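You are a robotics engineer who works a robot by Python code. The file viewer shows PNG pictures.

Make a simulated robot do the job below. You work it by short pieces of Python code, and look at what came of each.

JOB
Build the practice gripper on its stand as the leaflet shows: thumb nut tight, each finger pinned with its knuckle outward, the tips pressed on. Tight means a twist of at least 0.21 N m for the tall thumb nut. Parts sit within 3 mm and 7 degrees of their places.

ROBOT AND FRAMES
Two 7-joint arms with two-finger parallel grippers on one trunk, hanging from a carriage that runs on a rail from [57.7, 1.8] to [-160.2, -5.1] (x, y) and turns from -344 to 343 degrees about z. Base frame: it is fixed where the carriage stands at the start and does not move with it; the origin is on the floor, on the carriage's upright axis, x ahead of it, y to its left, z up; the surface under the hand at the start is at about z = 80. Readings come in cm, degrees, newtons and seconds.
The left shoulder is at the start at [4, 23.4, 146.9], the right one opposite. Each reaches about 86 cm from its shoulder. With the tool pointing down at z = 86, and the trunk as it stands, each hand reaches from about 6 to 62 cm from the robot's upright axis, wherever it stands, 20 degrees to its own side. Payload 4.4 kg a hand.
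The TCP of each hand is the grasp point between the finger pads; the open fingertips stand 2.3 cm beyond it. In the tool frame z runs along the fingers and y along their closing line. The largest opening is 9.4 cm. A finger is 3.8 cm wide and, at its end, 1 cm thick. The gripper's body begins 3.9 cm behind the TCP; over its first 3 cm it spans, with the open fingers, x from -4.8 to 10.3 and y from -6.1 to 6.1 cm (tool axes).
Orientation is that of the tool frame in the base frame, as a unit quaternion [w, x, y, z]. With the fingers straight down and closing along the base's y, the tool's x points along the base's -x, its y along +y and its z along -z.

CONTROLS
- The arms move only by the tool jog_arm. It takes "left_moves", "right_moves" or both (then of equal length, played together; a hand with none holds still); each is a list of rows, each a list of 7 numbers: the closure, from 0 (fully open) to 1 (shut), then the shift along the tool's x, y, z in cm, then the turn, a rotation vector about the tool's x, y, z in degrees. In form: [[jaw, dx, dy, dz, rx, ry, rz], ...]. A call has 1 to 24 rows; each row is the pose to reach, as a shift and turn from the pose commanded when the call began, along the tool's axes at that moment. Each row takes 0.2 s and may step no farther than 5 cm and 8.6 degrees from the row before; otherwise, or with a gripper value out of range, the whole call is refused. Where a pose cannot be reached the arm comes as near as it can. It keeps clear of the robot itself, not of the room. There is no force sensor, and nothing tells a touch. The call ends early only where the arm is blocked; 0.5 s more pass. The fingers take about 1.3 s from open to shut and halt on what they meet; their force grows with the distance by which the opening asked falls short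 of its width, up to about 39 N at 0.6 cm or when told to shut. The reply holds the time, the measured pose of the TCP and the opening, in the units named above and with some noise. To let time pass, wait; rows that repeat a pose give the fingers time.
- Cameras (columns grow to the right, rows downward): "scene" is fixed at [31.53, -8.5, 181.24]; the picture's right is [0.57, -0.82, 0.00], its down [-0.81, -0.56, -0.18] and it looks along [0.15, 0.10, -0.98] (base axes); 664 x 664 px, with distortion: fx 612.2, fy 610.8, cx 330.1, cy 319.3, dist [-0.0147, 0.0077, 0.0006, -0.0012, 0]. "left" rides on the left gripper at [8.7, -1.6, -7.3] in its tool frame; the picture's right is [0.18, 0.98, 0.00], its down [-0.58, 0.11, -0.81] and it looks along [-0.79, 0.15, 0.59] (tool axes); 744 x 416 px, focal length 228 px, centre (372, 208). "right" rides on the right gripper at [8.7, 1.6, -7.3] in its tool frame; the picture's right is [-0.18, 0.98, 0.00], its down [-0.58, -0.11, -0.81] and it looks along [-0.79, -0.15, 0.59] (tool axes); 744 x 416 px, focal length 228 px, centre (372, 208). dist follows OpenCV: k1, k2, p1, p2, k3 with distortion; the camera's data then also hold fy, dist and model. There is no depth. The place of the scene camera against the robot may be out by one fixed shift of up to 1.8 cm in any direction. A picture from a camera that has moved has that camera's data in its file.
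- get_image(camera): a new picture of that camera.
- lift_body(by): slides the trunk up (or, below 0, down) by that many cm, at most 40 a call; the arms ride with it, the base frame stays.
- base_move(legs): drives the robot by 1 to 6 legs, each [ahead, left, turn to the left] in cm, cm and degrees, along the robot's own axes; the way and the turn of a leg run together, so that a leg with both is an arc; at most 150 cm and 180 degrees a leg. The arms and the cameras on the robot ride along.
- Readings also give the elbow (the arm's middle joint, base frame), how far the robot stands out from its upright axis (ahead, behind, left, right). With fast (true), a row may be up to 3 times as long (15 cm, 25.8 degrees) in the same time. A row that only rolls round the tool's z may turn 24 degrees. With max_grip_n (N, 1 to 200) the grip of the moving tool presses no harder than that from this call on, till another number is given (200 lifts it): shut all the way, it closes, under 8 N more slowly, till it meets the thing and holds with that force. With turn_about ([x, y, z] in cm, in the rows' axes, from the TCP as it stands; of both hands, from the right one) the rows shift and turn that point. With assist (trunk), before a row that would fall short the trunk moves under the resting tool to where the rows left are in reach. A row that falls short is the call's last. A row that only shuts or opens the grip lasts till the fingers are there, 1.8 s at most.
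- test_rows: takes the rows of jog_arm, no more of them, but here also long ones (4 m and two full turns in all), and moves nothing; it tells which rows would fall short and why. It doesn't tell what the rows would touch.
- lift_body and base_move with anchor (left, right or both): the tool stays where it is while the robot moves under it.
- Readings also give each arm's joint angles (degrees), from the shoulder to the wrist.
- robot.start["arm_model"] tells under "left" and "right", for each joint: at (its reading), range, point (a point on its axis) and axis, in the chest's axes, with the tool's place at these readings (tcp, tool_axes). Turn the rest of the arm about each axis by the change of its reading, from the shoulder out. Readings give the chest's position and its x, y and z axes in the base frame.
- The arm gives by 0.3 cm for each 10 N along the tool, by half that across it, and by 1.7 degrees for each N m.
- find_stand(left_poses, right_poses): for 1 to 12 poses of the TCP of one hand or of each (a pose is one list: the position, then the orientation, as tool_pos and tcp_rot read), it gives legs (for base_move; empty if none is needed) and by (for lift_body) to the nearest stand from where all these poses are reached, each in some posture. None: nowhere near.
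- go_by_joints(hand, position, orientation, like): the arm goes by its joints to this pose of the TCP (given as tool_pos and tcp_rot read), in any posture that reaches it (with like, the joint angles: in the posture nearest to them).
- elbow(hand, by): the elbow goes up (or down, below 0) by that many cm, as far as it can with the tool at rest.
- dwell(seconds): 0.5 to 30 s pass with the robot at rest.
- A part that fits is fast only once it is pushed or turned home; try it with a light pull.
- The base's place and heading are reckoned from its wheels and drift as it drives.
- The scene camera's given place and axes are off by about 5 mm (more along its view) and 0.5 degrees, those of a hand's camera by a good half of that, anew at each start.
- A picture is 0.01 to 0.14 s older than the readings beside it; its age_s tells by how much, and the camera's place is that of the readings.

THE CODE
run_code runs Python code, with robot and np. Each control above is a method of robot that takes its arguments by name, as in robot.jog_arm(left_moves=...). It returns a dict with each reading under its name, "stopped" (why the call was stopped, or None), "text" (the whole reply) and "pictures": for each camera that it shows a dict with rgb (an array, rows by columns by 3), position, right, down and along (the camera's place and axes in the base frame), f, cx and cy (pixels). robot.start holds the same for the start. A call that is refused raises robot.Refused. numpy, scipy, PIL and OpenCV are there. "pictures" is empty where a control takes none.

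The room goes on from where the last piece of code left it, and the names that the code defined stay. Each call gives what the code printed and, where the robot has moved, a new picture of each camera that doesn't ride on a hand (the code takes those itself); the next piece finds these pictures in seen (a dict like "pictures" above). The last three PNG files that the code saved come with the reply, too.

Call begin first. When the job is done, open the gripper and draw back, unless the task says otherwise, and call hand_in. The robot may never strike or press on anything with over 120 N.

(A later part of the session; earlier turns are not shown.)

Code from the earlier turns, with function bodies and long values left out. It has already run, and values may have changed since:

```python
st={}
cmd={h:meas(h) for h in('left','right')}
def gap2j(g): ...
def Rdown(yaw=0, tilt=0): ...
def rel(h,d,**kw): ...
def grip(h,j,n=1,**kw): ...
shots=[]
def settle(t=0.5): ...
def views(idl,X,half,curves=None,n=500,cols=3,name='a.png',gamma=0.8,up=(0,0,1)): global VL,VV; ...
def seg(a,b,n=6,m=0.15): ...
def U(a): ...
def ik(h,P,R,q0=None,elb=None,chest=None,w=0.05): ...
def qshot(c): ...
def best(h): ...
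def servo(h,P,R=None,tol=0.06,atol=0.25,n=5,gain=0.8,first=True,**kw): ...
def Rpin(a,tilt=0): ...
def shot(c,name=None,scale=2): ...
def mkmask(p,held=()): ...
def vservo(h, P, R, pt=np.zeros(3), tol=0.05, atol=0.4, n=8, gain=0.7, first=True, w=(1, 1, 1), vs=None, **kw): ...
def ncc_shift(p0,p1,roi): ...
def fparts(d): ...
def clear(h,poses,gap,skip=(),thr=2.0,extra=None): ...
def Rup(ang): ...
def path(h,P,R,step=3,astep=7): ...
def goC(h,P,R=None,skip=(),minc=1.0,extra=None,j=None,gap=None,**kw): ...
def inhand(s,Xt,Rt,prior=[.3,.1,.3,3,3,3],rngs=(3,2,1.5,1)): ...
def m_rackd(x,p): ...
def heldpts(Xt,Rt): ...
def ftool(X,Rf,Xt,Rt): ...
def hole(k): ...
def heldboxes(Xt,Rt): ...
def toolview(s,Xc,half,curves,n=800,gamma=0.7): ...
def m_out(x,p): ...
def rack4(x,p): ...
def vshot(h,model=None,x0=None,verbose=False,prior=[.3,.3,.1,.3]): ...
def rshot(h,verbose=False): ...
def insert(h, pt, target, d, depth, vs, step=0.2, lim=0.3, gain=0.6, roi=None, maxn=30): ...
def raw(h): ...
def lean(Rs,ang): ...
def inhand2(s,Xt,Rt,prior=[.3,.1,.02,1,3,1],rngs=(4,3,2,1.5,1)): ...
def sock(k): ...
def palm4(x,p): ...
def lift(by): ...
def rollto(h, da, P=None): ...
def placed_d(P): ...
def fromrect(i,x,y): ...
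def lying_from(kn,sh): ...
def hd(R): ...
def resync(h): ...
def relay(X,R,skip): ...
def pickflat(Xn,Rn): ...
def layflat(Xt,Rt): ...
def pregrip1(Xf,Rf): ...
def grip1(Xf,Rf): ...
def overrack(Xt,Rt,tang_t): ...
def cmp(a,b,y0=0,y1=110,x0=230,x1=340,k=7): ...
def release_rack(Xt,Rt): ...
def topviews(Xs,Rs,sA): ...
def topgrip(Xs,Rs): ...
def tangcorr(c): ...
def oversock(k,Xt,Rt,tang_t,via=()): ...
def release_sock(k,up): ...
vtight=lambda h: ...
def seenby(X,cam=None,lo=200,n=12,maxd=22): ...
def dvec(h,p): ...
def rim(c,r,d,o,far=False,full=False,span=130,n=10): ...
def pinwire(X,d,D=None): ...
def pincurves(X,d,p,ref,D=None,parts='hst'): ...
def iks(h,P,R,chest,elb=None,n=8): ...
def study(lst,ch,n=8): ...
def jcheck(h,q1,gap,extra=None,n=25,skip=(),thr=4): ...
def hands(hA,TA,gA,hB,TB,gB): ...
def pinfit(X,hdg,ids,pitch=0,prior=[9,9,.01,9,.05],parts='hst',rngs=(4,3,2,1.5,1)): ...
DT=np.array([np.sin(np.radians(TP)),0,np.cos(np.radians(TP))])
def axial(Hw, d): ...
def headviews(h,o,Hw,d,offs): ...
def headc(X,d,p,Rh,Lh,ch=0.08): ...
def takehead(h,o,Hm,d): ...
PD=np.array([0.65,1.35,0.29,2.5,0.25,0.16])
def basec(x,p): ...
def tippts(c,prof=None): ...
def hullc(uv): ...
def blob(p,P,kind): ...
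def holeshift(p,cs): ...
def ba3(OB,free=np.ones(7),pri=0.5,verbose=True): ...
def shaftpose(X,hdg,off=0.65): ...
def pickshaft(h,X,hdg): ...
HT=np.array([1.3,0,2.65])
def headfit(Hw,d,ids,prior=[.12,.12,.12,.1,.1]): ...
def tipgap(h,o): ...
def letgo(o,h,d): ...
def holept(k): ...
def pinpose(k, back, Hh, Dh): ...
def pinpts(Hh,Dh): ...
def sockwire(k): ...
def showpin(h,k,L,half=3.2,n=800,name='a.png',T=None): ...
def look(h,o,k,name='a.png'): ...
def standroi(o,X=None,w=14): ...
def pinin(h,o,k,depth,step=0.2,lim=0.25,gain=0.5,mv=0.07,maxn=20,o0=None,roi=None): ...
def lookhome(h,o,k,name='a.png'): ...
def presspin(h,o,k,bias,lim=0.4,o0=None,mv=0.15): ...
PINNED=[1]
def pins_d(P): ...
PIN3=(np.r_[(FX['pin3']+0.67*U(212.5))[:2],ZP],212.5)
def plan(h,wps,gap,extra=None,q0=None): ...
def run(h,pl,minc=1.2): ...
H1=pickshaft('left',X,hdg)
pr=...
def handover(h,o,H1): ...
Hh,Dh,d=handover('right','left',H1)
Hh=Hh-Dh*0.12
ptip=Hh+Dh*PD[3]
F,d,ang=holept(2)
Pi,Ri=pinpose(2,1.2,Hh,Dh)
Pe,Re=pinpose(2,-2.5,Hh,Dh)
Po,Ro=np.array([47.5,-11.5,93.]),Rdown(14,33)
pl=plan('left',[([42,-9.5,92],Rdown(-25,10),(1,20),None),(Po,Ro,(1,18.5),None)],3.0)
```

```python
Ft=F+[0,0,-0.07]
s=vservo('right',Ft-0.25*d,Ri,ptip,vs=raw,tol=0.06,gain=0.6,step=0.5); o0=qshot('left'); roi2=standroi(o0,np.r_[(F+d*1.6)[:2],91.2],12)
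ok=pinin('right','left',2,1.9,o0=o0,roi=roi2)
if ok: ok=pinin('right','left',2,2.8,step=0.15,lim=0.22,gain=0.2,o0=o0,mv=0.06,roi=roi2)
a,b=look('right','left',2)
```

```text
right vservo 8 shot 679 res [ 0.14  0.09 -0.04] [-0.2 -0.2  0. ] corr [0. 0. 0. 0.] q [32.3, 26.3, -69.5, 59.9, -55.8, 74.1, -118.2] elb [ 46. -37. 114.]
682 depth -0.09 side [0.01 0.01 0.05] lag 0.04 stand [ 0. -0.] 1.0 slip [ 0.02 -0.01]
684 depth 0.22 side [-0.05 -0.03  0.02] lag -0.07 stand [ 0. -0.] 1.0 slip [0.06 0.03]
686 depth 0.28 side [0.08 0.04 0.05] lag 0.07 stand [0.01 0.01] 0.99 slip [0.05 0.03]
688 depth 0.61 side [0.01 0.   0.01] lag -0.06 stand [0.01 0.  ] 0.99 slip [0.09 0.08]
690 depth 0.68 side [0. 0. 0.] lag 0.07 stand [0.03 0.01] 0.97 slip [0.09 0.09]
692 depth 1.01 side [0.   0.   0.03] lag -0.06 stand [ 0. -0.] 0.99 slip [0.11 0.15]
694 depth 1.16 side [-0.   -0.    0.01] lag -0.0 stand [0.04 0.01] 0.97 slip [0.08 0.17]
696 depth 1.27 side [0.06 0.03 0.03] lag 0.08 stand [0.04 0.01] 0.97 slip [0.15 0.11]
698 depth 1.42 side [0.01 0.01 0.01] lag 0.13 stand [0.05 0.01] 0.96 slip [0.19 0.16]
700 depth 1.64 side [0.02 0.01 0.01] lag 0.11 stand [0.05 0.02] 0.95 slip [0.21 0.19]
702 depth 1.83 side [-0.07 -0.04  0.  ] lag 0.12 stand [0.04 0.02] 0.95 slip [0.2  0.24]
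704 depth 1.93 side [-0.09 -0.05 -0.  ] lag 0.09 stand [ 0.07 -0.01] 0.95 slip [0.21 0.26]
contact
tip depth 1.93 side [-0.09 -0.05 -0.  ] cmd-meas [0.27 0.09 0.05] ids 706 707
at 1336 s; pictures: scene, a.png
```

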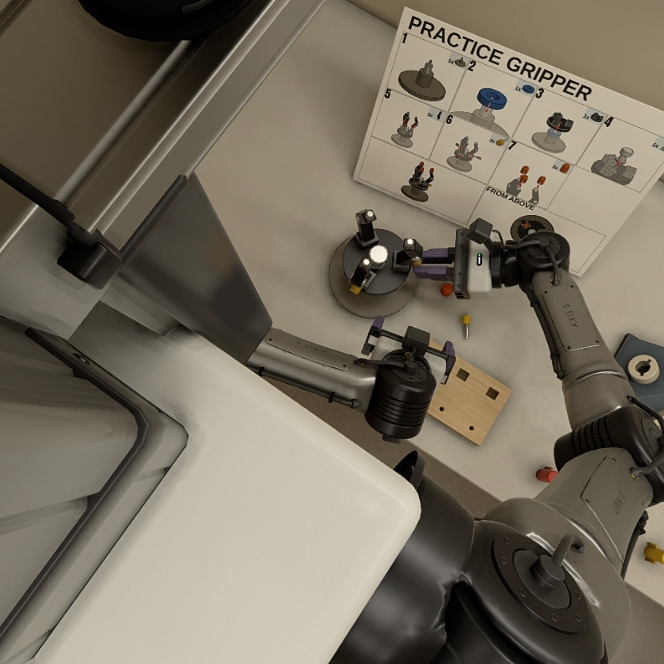

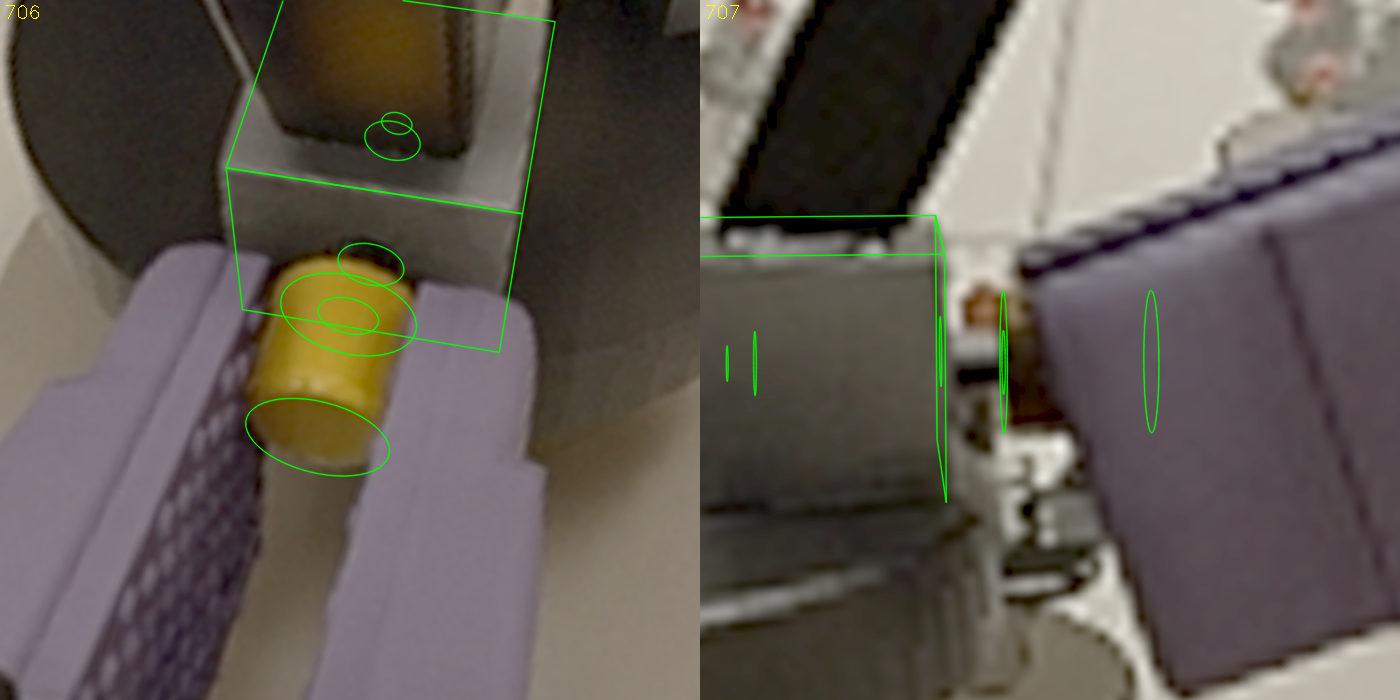

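```python
ok=pinin('right','left',2,2.8,step=0.15,lim=0.25,gain=0.5,o0=o0,mv=0.16,roi=roi2)
a,b=look('right','left',2)
```

```text
709 depth 2.01 side [ 0.03  0.02 -0.  ] lag 0.07 stand [ 0.06 -0.01] 0.95 slip [0.04 0.01]
711 depth 2.05 side [0.06 0.03 0.03] lag 0.18 stand [ 0.09 -0.  ] 0.96 slip [ 0.09 -0.02]
713 depth 2.36 side [0.07 0.04 0.03] lag 0.02 stand [0.02 0.  ] 0.96 slip [0.09 0.13]
715 depth 2.37 side [0.08 0.04 0.03] lag 0.16 stand [0.04 0.01] 0.94 slip [0.13 0.16]
717 depth 2.46 side [ 0.02  0.01 -0.01] lag 0.22 stand [ 0.11 -0.01] 0.96 slip [0.12 0.17]
719 depth 2.47 side [0.07 0.04 0.04] lag 0.36 stand [0.13 0.01] 0.95 slip [0.12 0.15]
contact
tip depth 2.47 side [0.07 0.04 0.04] cmd-meas [-0.12  0.29 -0.04] ids 721 722
at 1341 s; pictures: scene, a.png
```

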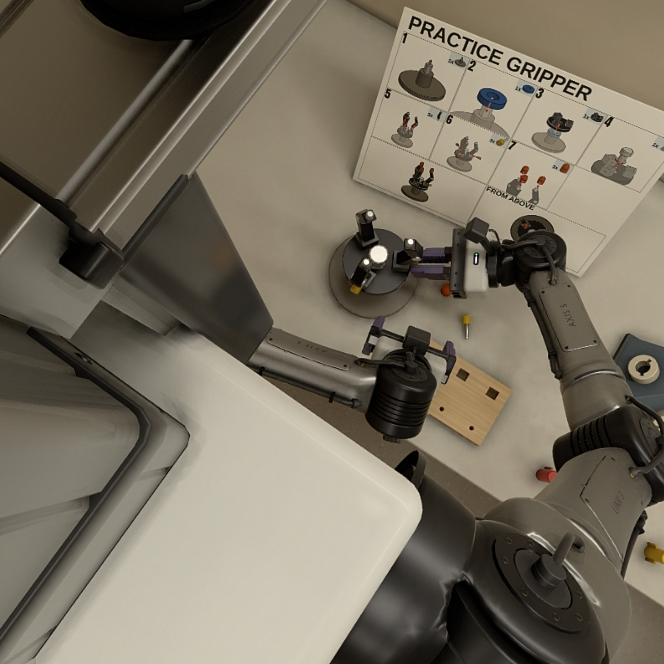

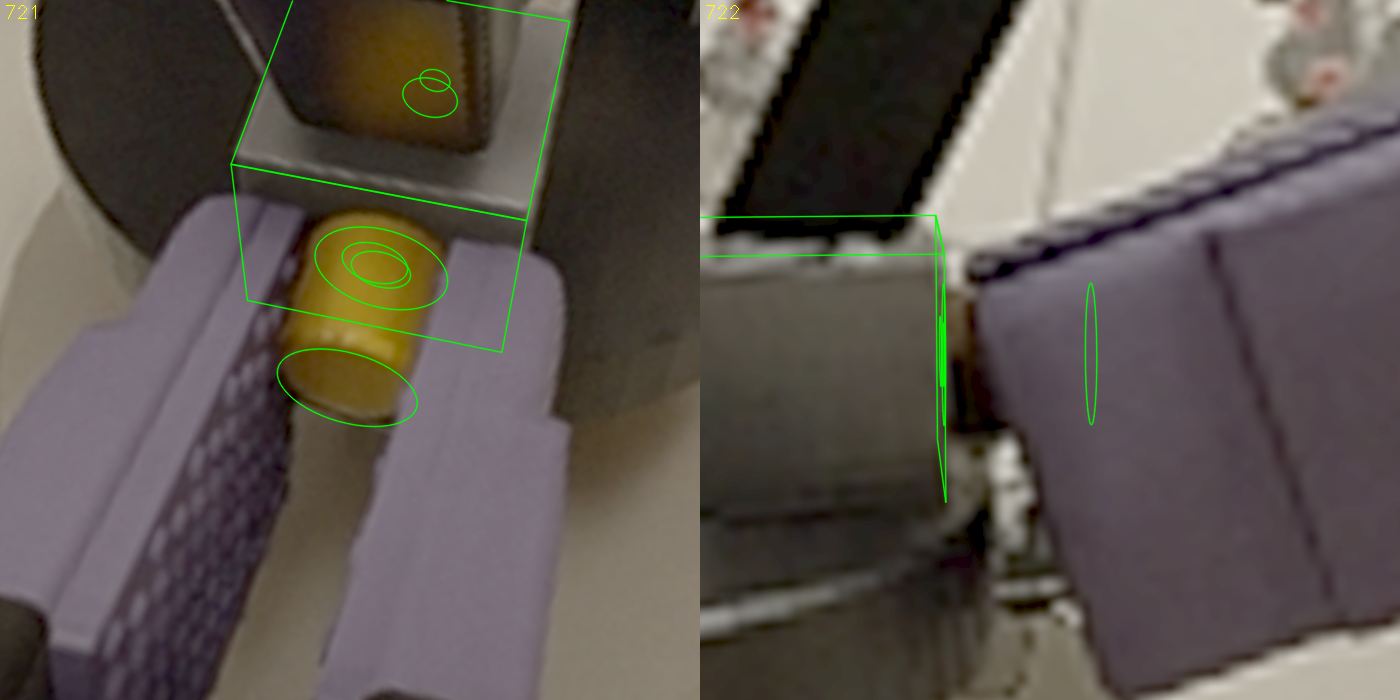

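```python
rel('right',-0.38*d,quiet=True); settle(); grip('right',gap2j(2.8),n=4,max_grip_n=10); settle(); resync('right'); rel('right',-2.5*d,step=0.8); settle()
a0,b0=lookhome('right','left',2,'b.png'); print('stand moved px',ncc_shift(o0,b0,roi2))
_sr=standroi; standroi=lambda o,X=None,w=14: roi2 if X is None else _sr(o,X,w)
presspin('right','left',2,np.array([0,0,-0.08]),o0=o0,lim=0.36,mv=0.16); standroi=_sr
a,b=lookhome('right','left',2); print('stand moved px',ncc_shift(o0,b,roi2),'head moved px',ncc_shift(b0,b,standroi(b0,F-d*1.0,7))); PINNED.append(2)
```

```text
right at [60.19 -6.94 89.6 ] err [-0.16 -0.06 -0.15] rerr [ 0.1 -0.2 -0.1] gap 2.8 q [31.2, 25.3, -70.0, 62.4, -57.1, 70.9, -116.5] elb [ 45. -36. 113.] cz 142.85
right at [61.39 -8.89 89.54] err [-0.03  0.22 -0.06] rerr [ 0.1  0.1 -0. ] gap 2.8 q [32.1, 25.6, -69.3, 59.3, -56.2, 73.8, -118.4] elb [ 46. -36. 114.] cz 142.85
stand moved px [-0.15 -0.12  0.97]
right at [61.38 -8.99 89.56] err [-0.04  0.13 -0.04] rerr [0. 0. 0.] gap 0.02 q [32.1, 25.8, -69.3, 59.5, -56.2, 73.8, -118.4] elb [ 46. -36. 113.] cz 142.85
right vservo 1 shot 726 res [ 0.   -0.03 -0.08] [ 0.1 -0.  -0. ] corr [0. 0. 0. 0.] q [31.8, 24.9, -69.4, 58.5, -56.5, 73.5, -118.8] elb [ 46. -36. 114.]
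727 tip past nominal -0.42 side [0.09 0.05 0.03] lag -0.01 stand [-0.01 -0.01] 0.98
729 tip past nominal -0.31 side [-0.04 -0.03  0.09] lag 0.04 stand [-0.01 -0.01] 0.98
731 tip past nominal -0.17 side [-0.11 -0.06  0.07] lag 0.04 stand [-0.01 -0.01] 0.98
733 tip past nominal -0.03 side [-0.03 -0.02  0.14] lag 0.05 stand [0.05 0.01] 0.93
735 tip past nominal -0.07 side [-0.04 -0.02  0.15] lag 0.25 stand [ 0.08 -0.02] 0.94
737 tip past nominal -0.02 side [-0.   -0.    0.14] lag 0.34 stand [0.12 0.01] 0.95
739 tip past nominal -0.05 side [-0.08 -0.04  0.13] lag 0.52 stand [ 0.16 -0.02] 0.93
right at [61.74 -9.65 88.98] err [0.04 0.05 0.01] rerr [ 0.   0.1 -0. ] gap 0.02 q [32.2, 25.1, -68.9, 56.7, -56.1, 75.2, -120.0] elb [ 46. -36. 114.] cz 142.82
right at [61.73 -9.65 88.98] err [0.04 0.05 0.01] rerr [ 0.   0.1 -0. ] gap 2.84 q [32.2, 25.1, -68.9, 56.7, -56.1, 75.2, -120.0] elb [ 46. -36. 114.] cz 142.82
stand moved px [-0.06 -0.08  0.98] head moved px [-0.02  0.2   1.  ]
at 1360 s; pictures: scene, b.png, a.png
```

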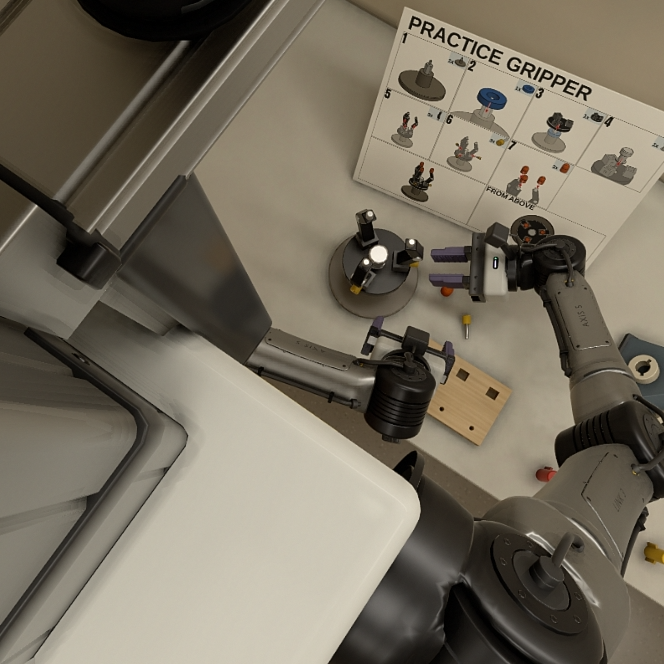

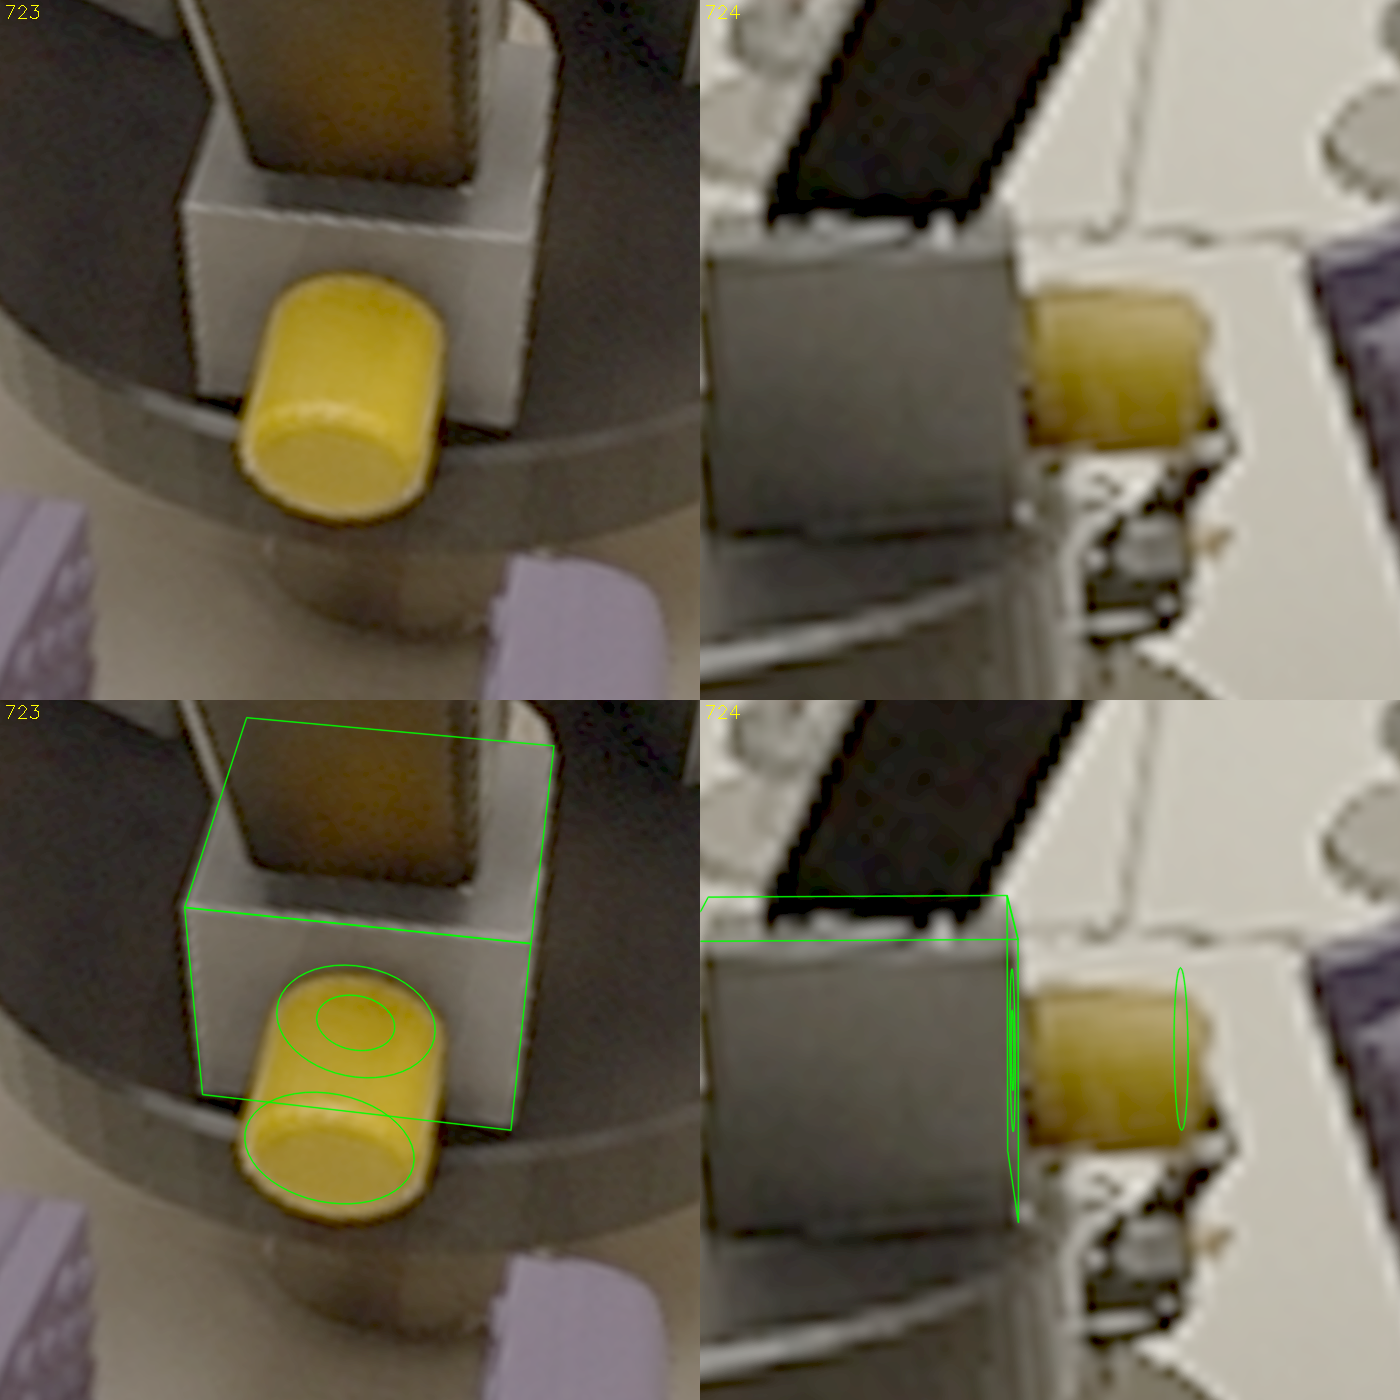

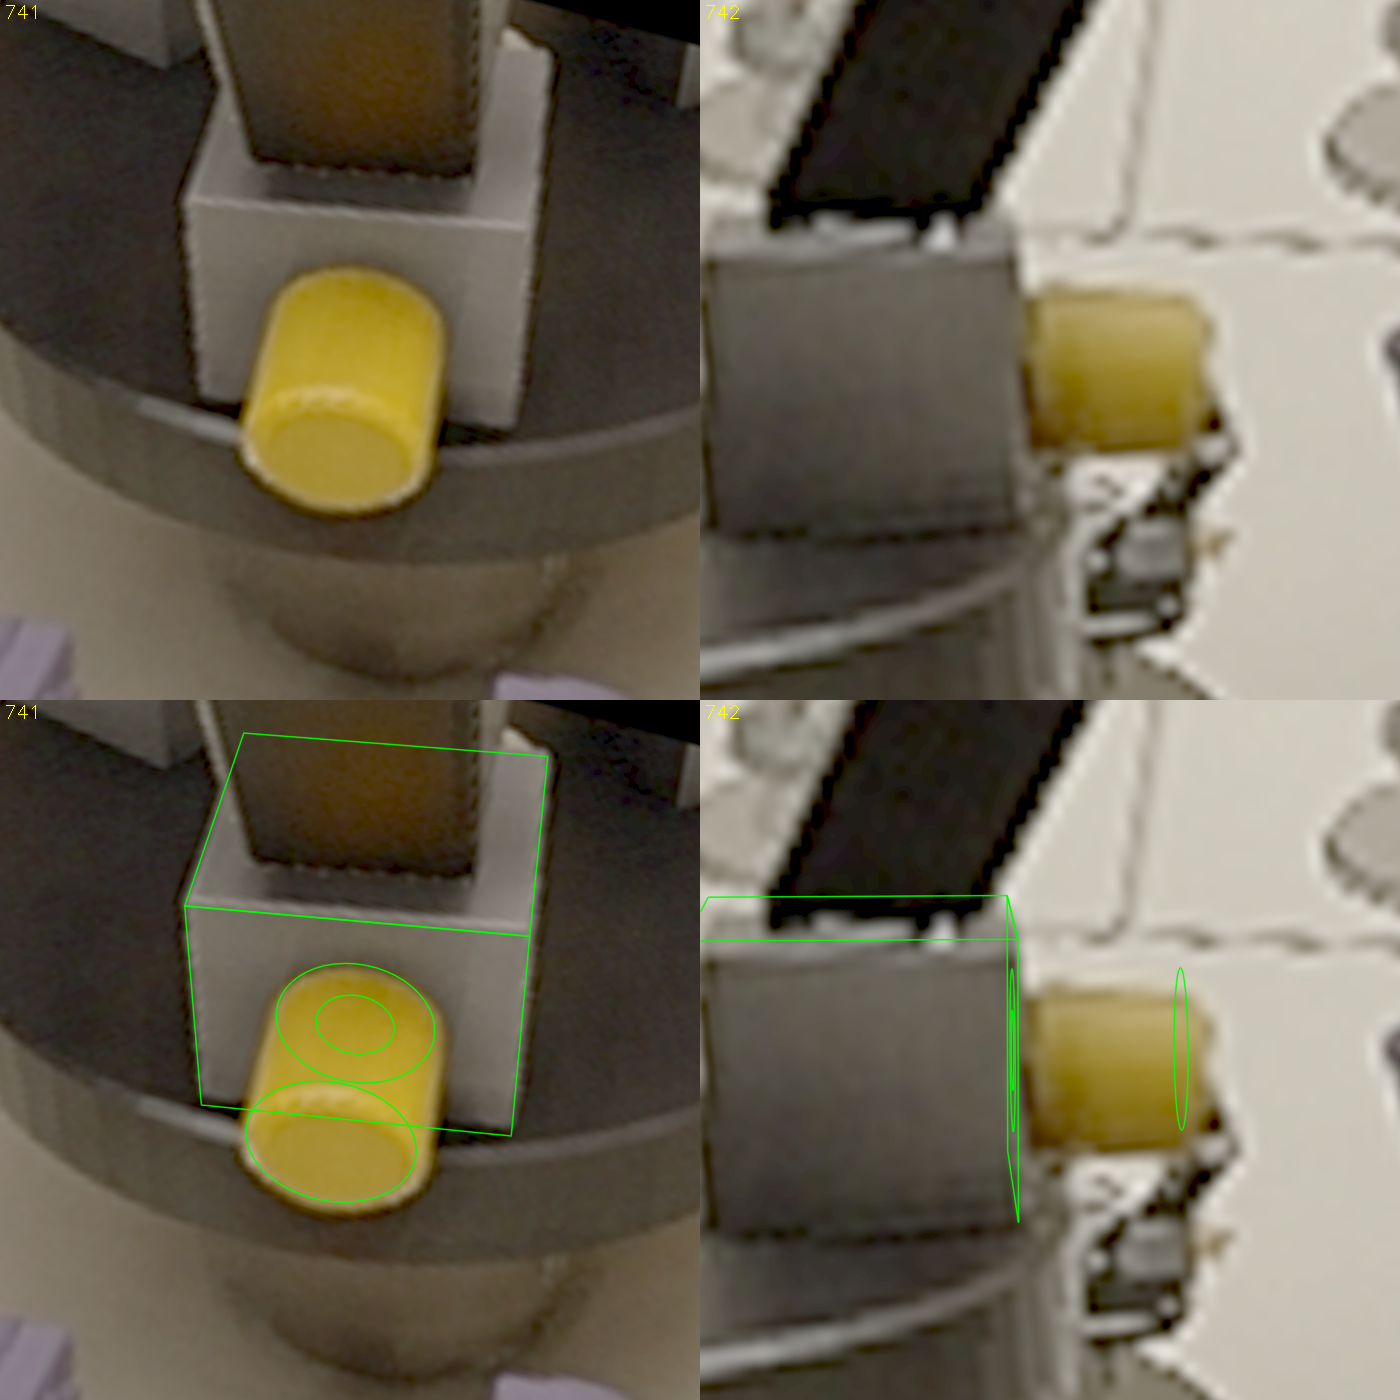

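```python
H1n=np.array([-2.45,0,1.75]); Hn=HT-0.1*DT
for bk in(1.2,-2.5):
    P,R=pinpose(0,bk,Hn,DT); print('ins',P.round(1),clear('left',[(P,R)],2.8,thr=4),[ik('left',P,R,[15,2,-15,55,76,-102,65],elb=(1,e)) for e in(24,26.5)])
for Hw,hdg in(([43.5,10.5,87.7],275),([46,12,87.7],255),([43,8,87.7],290),([44,11,90],265)):
    Hw=np.array(Hw); Rr=Rdown(hdg+180); Pr=Hw-Rr@H1n; d_=Rr[:,0]; Pl,Rl=axial(Hw,d_)
    print(Hw,hdg,'\n  R',ik('right',Pr,Rr,[35,10,-85,105,40,-90,0]),clear('right',[(Pr,Rr)],.5,thr=4))
    for b_ in(0,5): print('  L',ik('left',Pl-b_*d_,Rl,[-15,2,-15,95,70,-80,65],elb=(1,24)),clear('left',[(Pl-b_*d_,Rl)],2.6,thr=5))
```

```text
ins [62.3  9.6 89.7] {('body', 'leaflet'): 2.51, ('fing', 'placed'): 3.62, ('fing', 'stand'): 3.64} [(array([  16.6,   -0. ,   -3.2,   56.4,   62.1, -108.8,   63. ]), 0.0, array([ 39.9,  24. , 107.8])), (array([  17.2,    4.5,  -12.5,   56.4,   71.7, -104. ,   65.2]), 0.0, array([ 40.2,  26.5, 108. ]))]
ins [60.4  6.4 89.7] {('fing', 'stand'): 0.06, ('fing', 'placed'): 0.28, ('body', 'placed'): 3.27, ('body', 'leaflet'): 3.8, ('wrist', 'leaflet'): 3.8} [(array([  13.6,    0.5,  -10.1,   60.8,   67. , -104.2,   67. ]), 0.0, array([ 38. ,  24. , 107.2])), (array([ 14.8,   5. , -18.8,  60.8,  75.6, -99.2,  68.7]), 0.0, array([ 38.6,  26.5, 107.4]))]
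[43.5 10.5 87.7] 275 
  R (array([ 30. ,   7.3, -95.5,  96.9,  29.2, -86.9,  -0.3]), 0.0, array([ 44.8, -24.3, 110.2])) {}
  L (array([-25.2,  -0.9,   7.9,  93.8,  72.8, -86.2,  68.8]), 0.0, array([ 13.1,  24. , 107.6])) {('fing', 'tip1'): 2.09, ('body', 'table'): 4.24, ('fing', 'table'): 4.92}
  L (array([-23.9,  -1.6,  16.9,  92.6,  72.3, -94.7,  65.9]), 0.0, array([ 13.7,  24. , 107.4])) {('wrist', 'wall'): 0.17, ('body', 'table'): 4.24, ('fing', 'tip1'): 4.55, ('fing', 'table'): 4.92}
[46.  12.  87.7] 255 
  R (array([ 26.8,   5.1, -89.6,  93.1,  26.9, -88.5,  13.9]), 0.0, array([ 43.3, -22.8, 109.3])) {}
  L (array([ -12.6,   -1. ,    9.9,   85.2,   63.5, -106.4,   64.1]), 0.0, array([ 21.1,  24. , 105.6])) {('body', 'table'): 4.24, ('fing', 'tip1'): 4.24, ('wrist', 'wall'): 4.25, ('fing', 'table'): 4.92}
  L (array([  -9. ,   -0.4,   17.3,   81.8,   61.3, -113. ,   60.7]), 0.01, array([ 23.3,  24.9, 105.4])) {('wrist', 'wall'): -0.58, ('body', 'table'): 4.24, ('fing', 'table'): 4.92}
[43.   8.  87.7] 290 
  R (array([ 33.4,  10.5, -99.4, 100. ,  31.4, -84.6, -12.3]), 0.0, array([ 46.5, -26.4, 111.3])) {('cam', 'placed'): 2.82, ('body', 'placed'): 2.91}
  L (array([-32.6,  -0.4,   1.7,  97.4,  78.9, -66. ,  70.6]), 0.0, array([  8.7,  24. , 109.6])) {('fing', 'tip1'): 2.68, ('body', 'tip1'): 3.16, ('body', 'table'): 4.24, ('fing', 'table'): 4.92}
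  L (array([-34. ,  -1.1,  10. ,  97.5,  80.5, -73.9,  67.5]), 0.0, array([  7.8,  24. , 110. ])) {('fing', 'tip1'): 2.29, ('wrist', 'wall'): 4.1, ('body', 'table'): 4.24, ('fing', 'table'): 4.92}
[44 11 90] 265 
  R (array([ 28.8,   7. , -92.3,  99.9,  28.5, -91.5,   8.6]), 0.0, array([ 44.3, -24.1, 109.9])) {}
  L (array([-21.4,  -1. ,   8.8,  96. ,  69.2, -97.7,  70.6]), 0.0, array([ 15.4,  24. , 106.8])) {('fing', 'tip1'): 4.51, ('wrist', 'wall'): 4.65}
  L (array([ -18.8,   -1.7,   17.8,   93.9,   68. , -106.2,   67.5]), 0.0, array([ 17. ,  24. , 106.4])) {('wrist', 'wall'): -0.33}
at 1360 s; pictures: none, as the robot has not moved
```

```python
Hw=np.array([43.,-9,88.5]); hdg=280; Rr=Rdown(hdg+180); Pr=Hw-Rr@H1n; dh=Rr[:,0]; Pl,Rl=axial(Hw,dh)
print(Pr.round(1),Pl.round(1),clear('right',[(Pr,Rr)],.5,thr=4),clear('left',[(Pl,Rl),(Pl-5*dh,Rl)],2.6,thr=5),hands('right',(Pr,Rr),.5,'left',(Pl,Rl),2.6),ik('right',Pr,Rr,[35,30,-85,105,40,-70,0]))
resync('left'); resync('right')
plL=plan('left',[([42,-9,94],Rdown(40,5),(1,19),None),([41.5,-3,92],Rdown(85,-35),(1,21),[-15,0,-45,105,30,-60,110]),(Pl-5*dh,Rl,(1,22),[-25,0,-30,100,70,-50,70])],2.6)
Pi,Ri=pinpose(0,1.2,Hn,DT); pp=pinpts(Hn,DT)
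plL2=plan('left',[([44,8,91],Rpin(92,20),(1,24),None),([54,12.5,91],Rpin(80,20),(1,26),None),([60,12,90.5],Rpin(66,20),(1,28),None),(Pi,Ri,(1,27.5),None)],1.3,pp,q0=plL[-1][2])
Pg,Rg=shaftpose(*PIN3); print(Pg,clear('right',[(Pg,Rg)],2.1,thr=4))
plR=plan('right',[([62,-17,94],Rpin(290,30),None,None),([58,-22,96],Rdown(-30,-15),None,[35,40,-80,90,40,-50,110]),(Pg+[0,0,9],Rg,None,[35,40,-90,95,40,-60,40])],2.8)
```

```text
[ 43.4 -11.4  90.2] [42.5 -6.1 88.2] {} {('body', 'tip2'): 2.54, ('fing', 'tip2'): 2.89, ('body', 'placed'): 3.22, ('body', 'pins'): 3.55, ('body', 'tip1'): 4.47, ('body', 'stand'): 4.6} {('fing', 'fing'): 0.72, ('body', 'cam'): 3.5, ('body', 'body'): 3.51, ('wrist', 'cam'): 3.56, ('body', 'fing'): 3.83, ('fing', 'body'): 5.74} (array([ 32.5,  37.1, -98.8, 117.8,  27.6, -78.2,  -8. ]), 0.0, array([ 43. , -42.7, 115.8]))
[42 -9 94] [  -2.1   -3.8  -63.7  101.    -8.7 -104.5  101.5] 0.0 [ 26.2  19.  105.6] elbow y 18.0 18.9 min z tcp 92.9 {}
[41.5 -3.  92. ] [-24.4  -2.5 -29.1 111.8  19.5 -79.3 107.7] 0.0 [ 13.2  21.  107.7] elbow y 18.9 21.0 min z tcp 92.0 {('body', 'placed'): 2.39, ('fing', 'placed'): 3.96}
[41.6 -1.2 88.2] [-28.5  -2.1 -14.7  95.6  69.2 -60.   76.1] 0.0 [ 11.   22.  108.5] elbow y 21.0 22.0 min z tcp 88.2 {('body', 'placed'): 2.64, ('fing', 'tip2'): 2.91}
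[44  8 91] [-25.7  -0.1  -1.6 101.2  70.5 -82.   77.4] 0.0 [ 12.8  24.  107.7] elbow y 22.0 24.0 min z tcp 88.2 {('fing', 'tip2'): 2.91, ('body', 'placed'): 3.5}
[54.  12.5 91. ] [ -6.3   2.6   2.1  86.2  70.8 -98.   76.2] 0.0 [ 25.2  26.  105.3] elbow y 24.0 26.0 min z tcp 90.4 {('held', 'stand'): 3.39, ('held', 'placed'): 3.5}
[60.  12.  90.5] [   9.4    6.4   -7.6   68.1   73.2 -103.    70.4] 0.0 [ 35.3  28.  106.6] elbow y 26.0 28.0 min z tcp 90.5 {('held', 'placed'): 1.78, ('held', 'stand'): 2.22, ('fing', 'placed'): 2.77, ('fing', 'stand'): 3.89}
[62.3  9.6 89.7] [  17.7    6.3  -16.4   56.4   75.5 -102.    65.8] 0.0 [ 40.4  27.5 108.2] elbow y 27.5 28.0 min z tcp 89.8 {('held', 'stand'): 1.19, ('held', 'placed'): 1.52, ('body', 'leaflet'): 2.5, ('fing', 'placed'): 3.58, ('fing', 'stand'): 3.63}
[ 56.28770227 -18.80356425  82.42      ] {('fing', 'table'): 0.1, ('fing', 'rack'): 1.01, ('body', 'rack'): 3.75}
[ 62 -17  94] [  31.6   42.3  -67.7   79.5  -60.4   62.6 -105.9] 0.0 [ 42.9 -45.7 118.2] elbow y -45.7 -35.9 min z tcp 88.9 {('fing', 'pins'): 1.75, ('fing', 'stand'): 2.89, ('fing', 'placed'): 3.4, ('body', 'tip3'): 3.89}
[ 58 -22  96] [ 42.8  50.  -82.3 106.4  67.8 -72.1  85.8] 0.0 [ 44.7 -49.3 123.7] elbow y -49.3 -45.7 min z tcp 94.0 {}
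[ 56.3 -18.8  91.4] [ 40.2  44.4 -89.8 108.   43.5 -70.3  39.7] 0.0 [ 45.1 -46.6 120.7] elbow y -49.3 -46.6 min z tcp 91.4 {}
at 1360 s; pictures: none, as the robot has not moved
```

```python
grip('left',gap2j(2.6),n=5); run('left',plL); 
print([min(min(hands('left',cmd['left'],2.6,'right',T,2.8).values(),default=9) for T in p[5][::4]) for p in plR])
rel('right',-1.5*d,quiet=True); run('right',plR); grip('right',gap2j(2.1),n=2); a=mkmask(qshot('right'))
goC('right',Pg+[0,0,3.5],Rg); settle(); b=mkmask(shot('right','right'))
xq=pinfit(*PIN3,[a['id'],b['id']],parts='ht',prior=[9,9,.02,.5,.05])
views([a['id'],b['id'],670],xq[:3],3,pinwire(xq[:3],dvec(xq[3],xq[4])),n=550,cols=3)
```

```text
left at [ 47.5  -11.57  92.91] err [ 0.02  0.01 -0.04] rerr [ 0.  0. -0.] gap 2.6 q [5.3, -4.9, -75.1, 90.2, -29.2, -94.9, 86.0] elb [ 30.  18. 106.] cz 142.82
left at [41.97 -9.06 93.97] err [-0.03 -0.06 -0.03] rerr [-0.2  0.2  0.3] gap 2.6 q [-1.9, -3.5, -64.0, 101.0, -8.1, -104.4, 102.3] elb [ 26.  19. 106.] cz 142.82
left at [41.55 -3.03 91.99] err [ 0.05 -0.03 -0.01] rerr [0.1 0.1 0. ] gap 2.6 q [-24.6, -3.0, -28.7, 111.6, 19.2, -79.5, 107.3] elb [ 13.  21. 108.] cz 142.84
left at [41.56 -1.16 88.13] err [-0.06  0.02 -0.06] rerr [ 0.  -0.   0.1] gap 2.6 q [-28.5, -1.6, -15.2, 95.4, 69.6, -59.3, 76.1] elb [ 11.  22. 109.] cz 143.0
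[9, 9, 9]
right at [ 62.03 -17.08  93.91] err [ 0.03 -0.08 -0.09] rerr [-0.  -0.1  0.1] gap 2.84 q [31.5, 42.2, -67.7, 79.2, -60.5, 62.7, -106.3] elb [ 43. -46. 118.] cz 143.0
right at [ 58.12 -22.07  95.98] err [ 0.12 -0.07 -0.02] rerr [ 0.   0.1 -0.2] gap 2.84 q [40.5, 49.7, -79.4, 106.1, 67.0, -73.6, 85.2] elb [ 44. -49. 123.] cz 143.02
right at [ 56.34 -18.67  91.48] err [0.05 0.14 0.06] rerr [ 0.  -0.1  0.1] gap 2.84 q [39.0, 44.4, -88.2, 108.1, 42.9, -71.0, 38.8] elb [ 44. -46. 121.] cz 142.76
right at [ 56.31 -18.71  91.45] err [0.01 0.02 0.03] rerr [ 0. -0.  0.] gap 2.59 q [39.0, 44.4, -88.2, 108.1, 43.0, -71.0, 39.0] elb [ 44. -46. 121.] cz 142.76
clearance {('fing', 'rack'): 1.96}
right at [ 56.08 -18.76  86.01] err [-0.21  0.04  0.09] rerr [0.  0.1 0. ] gap 2.1 q [35.4, 40.8, -88.9, 98.7, 40.6, -65.0, 36.7] elb [ 44. -45. 118.] cz 142.76
shot 744 right
fit [ 58.266 -17.458  80.633 212.367  -0.001] n 47 med 0.19
at 1381 s; pictures: scene, right.png, a.png
```

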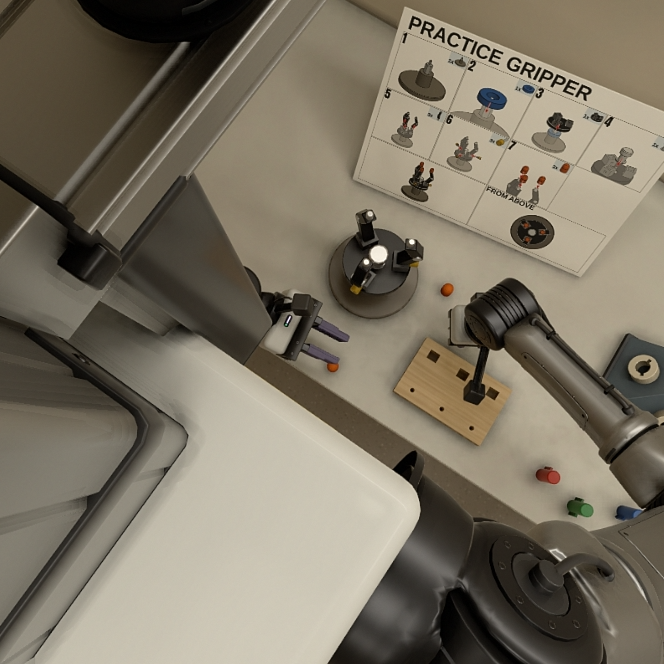

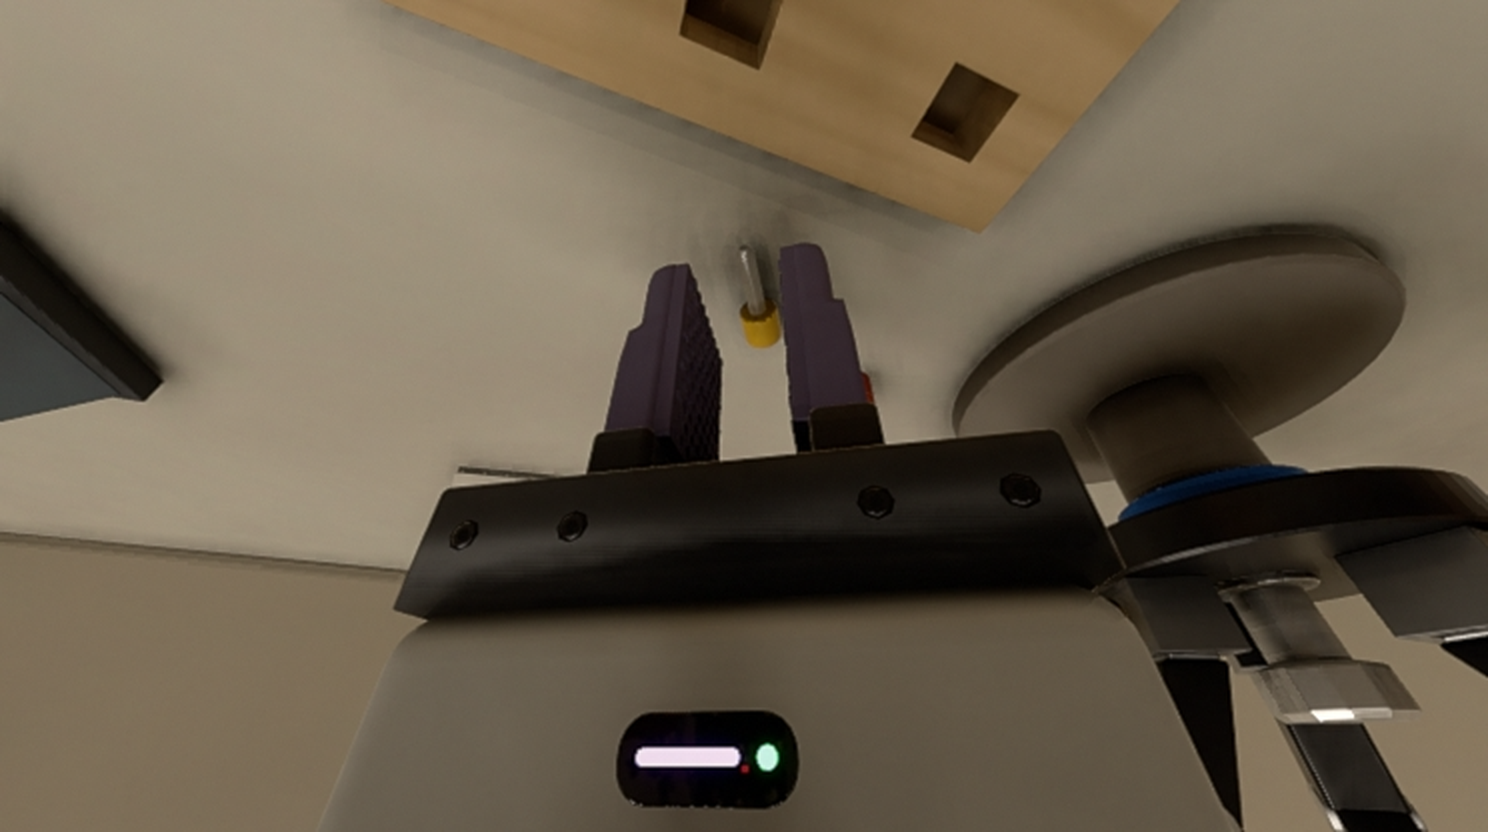

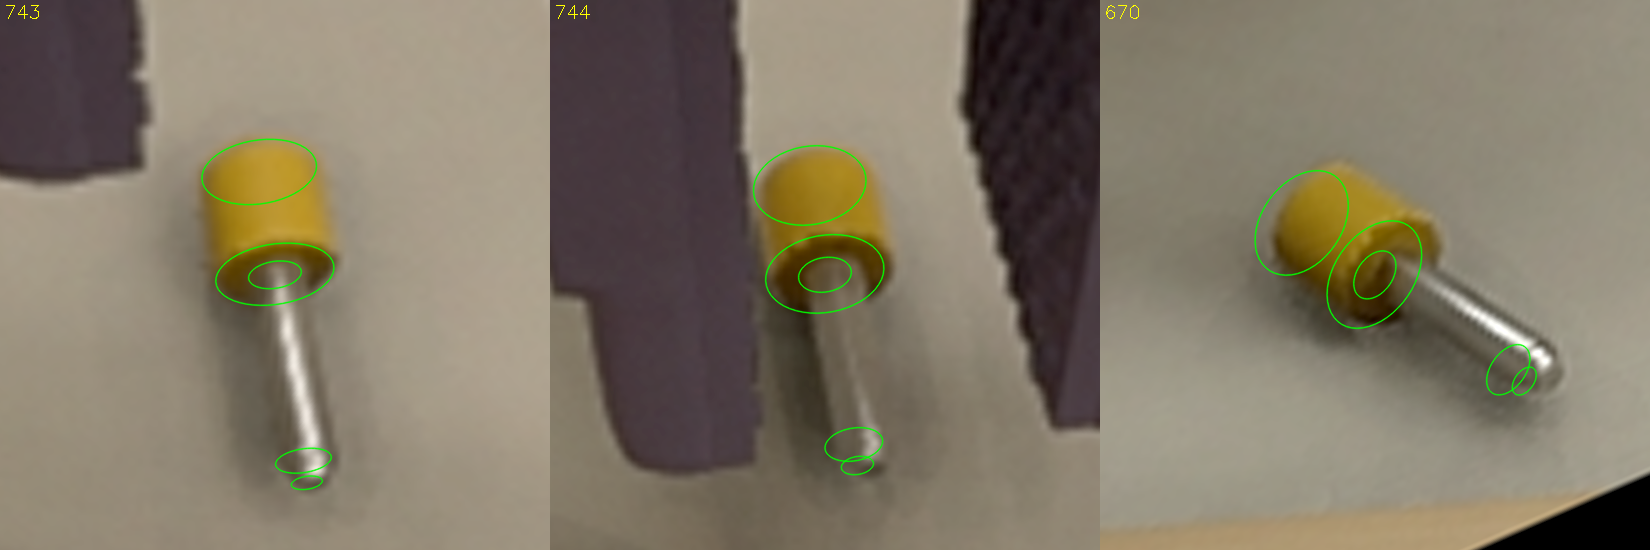

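```python
X=xq[:3]+U(302.5)*0.05; H1=pickshaft('right',X,213)
resync('right'); Rr=Rdown(100); goC('right',cmd['right'][0]+[0,0,4.5]); goC('right',Hw-Rr@H1+[1,-3,0],Rr,minc=2); goC('right',Hw-Rr@H1,Rr,minc=2); settle()
TR=best('right'); d=TR[1][:,0]; Hw3=TR[0]+TR[1]@H1; resync('left')
ids=headviews('left','right',Hw3,d,[(5,2.5,0),(4,-1,0),(2.0,0,0)]); Hm=headfit(Hw3,d,ids)
los=Hw3-shots[ids[-1]]['position']; los/=np.linalg.norm(los); e=Hm-Hw3; e-=los*(e@los); print('across the line of sight',e.round(2),'along pin',e@d)
g=.49/2; E=[TR[0]+seg([-1.8,s*g,2.2],[-1.8,s*g,-1],4,0)@TR[1].T for s in(1,-1)]+[TR[0]+seg([-1.8,-1.3,2.2],[-1.8,1.3,2.2],4,0)@TR[1].T]
views(ids,Hw3,2.5,E+pinwire(Hw3,d),n=450,cols=5,gamma=0.6)
```

```text
right servo 0 at [ 56.22 -18.88  83.35] res [ 0.02  0.04 -0.03] [-0.1 -0.   0. ] gap 2.1 q [34.0, 38.7, -89.2, 93.3, 40.0, -61.8, 34.8] elb [ 44. -44. 117.]
right servo 1 at [ 56.28 -18.86  82.45] res [-0.04  0.03 -0.01] [-0.1 -0.   0. ] gap 2.1 q [33.5, 37.9, -89.2, 91.4, 39.9, -60.7, 34.2] elb [ 44. -43. 117.]
right at [ 56.27 -18.87  82.45] err [ 0.01 -0.1  -0.03] rerr [ 0.1  0.  -0. ] gap 1.71 q [33.5, 37.9, -89.2, 91.4, 39.9, -60.7, 34.2] elb [ 44. -43. 117.] cz 142.76
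right at [ 56.27 -18.87  82.45] err [ 0.01 -0.1  -0.03] rerr [ 0.1  0.  -0. ] gap 0.5 q [33.5, 37.9, -89.2, 91.4, 39.9, -60.7, 34.2] elb [ 44. -43. 117.] cz 142.76
right at [ 56.27 -18.87  82.45] err [ 0.01 -0.1  -0.03] rerr [ 0.1  0.  -0. ] gap 0.5 q [33.5, 37.9, -89.2, 91.4, 39.9, -60.7, 34.2] elb [ 44. -43. 117.] cz 142.76
head face in tool [-2.43  0.    1.82] gap 0.5
right at [ 56.3  -18.92  86.  ] err [ 0.05 -0.16  0.02] rerr [ 0.1 -0.  -0.1] gap 0.5 q [35.0, 40.8, -88.1, 98.4, 40.6, -65.1, 35.6] elb [ 44. -45. 118.] cz 142.76
shot 747 right
right at [ 56.09 -18.87  90.29] err [-0.22  0.09 -0.16] rerr [-0.1  0.1 -0. ] gap 0.5 q [37.7, 43.8, -87.9, 106.3, 42.3, -70.0, 38.0] elb [ 45. -46. 120.] cz 142.95
right at [ 44.42 -14.27  90.51] err [0.   0.12 0.19] rerr [-0.2 -0.   0.3] gap 0.5 q [42.1, 39.8, -109.1, 118.7, 30.3, -72.1, -3.8] elb [ 46. -44. 120.] cz 142.89
right at [ 43.54 -11.11  90.43] err [0.11 0.28 0.11] rerr [-0.1  0.1  0.1] gap 0.5 q [40.5, 35.1, -108.3, 117.8, 29.8, -75.3, -1.2] elb [ 47. -42. 118.] cz 142.89
left at [41.86 -0.87 90.7 ] err [ 0.2  0.1 -0.1] rerr [-0.2  0.2 -0.2] gap 2.6 q [-29.7, -0.9, -15.5, 101.1, 68.0, -60.8, 80.9] elb [ 10.  23. 109.] cz 142.89
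left at [41.94 -2.06 87.25] err [ 0.11 -0.11 -0.05] rerr [-0.4  0.1 -0. ] gap 2.6 q [-27.1, -2.3, -15.7, 92.5, 70.7, -58.6, 74.6] elb [ 12.  22. 108.] cz 142.89
left at [42.13 -4.08 88.46] err [-0.06 -0.16  0.16] rerr [-0.4  0.1 -0.1] gap 2.6 q [-27.3, -3.9, -17.4, 94.1, 67.5, -57.8, 77.3] elb [ 12.  21. 108.] cz 142.89
fit [ 43.039  -8.645  88.957 -79.845   0.132] n 107 med 0.31
shift [-0.02  0.13  0.33] along -0.13 angles [-0.  0.]
across the line of sight [-0.02 -0.09  0.08] along pin 0.08607923251664185
at 1400 s; pictures: scene, b.png, a.png
```

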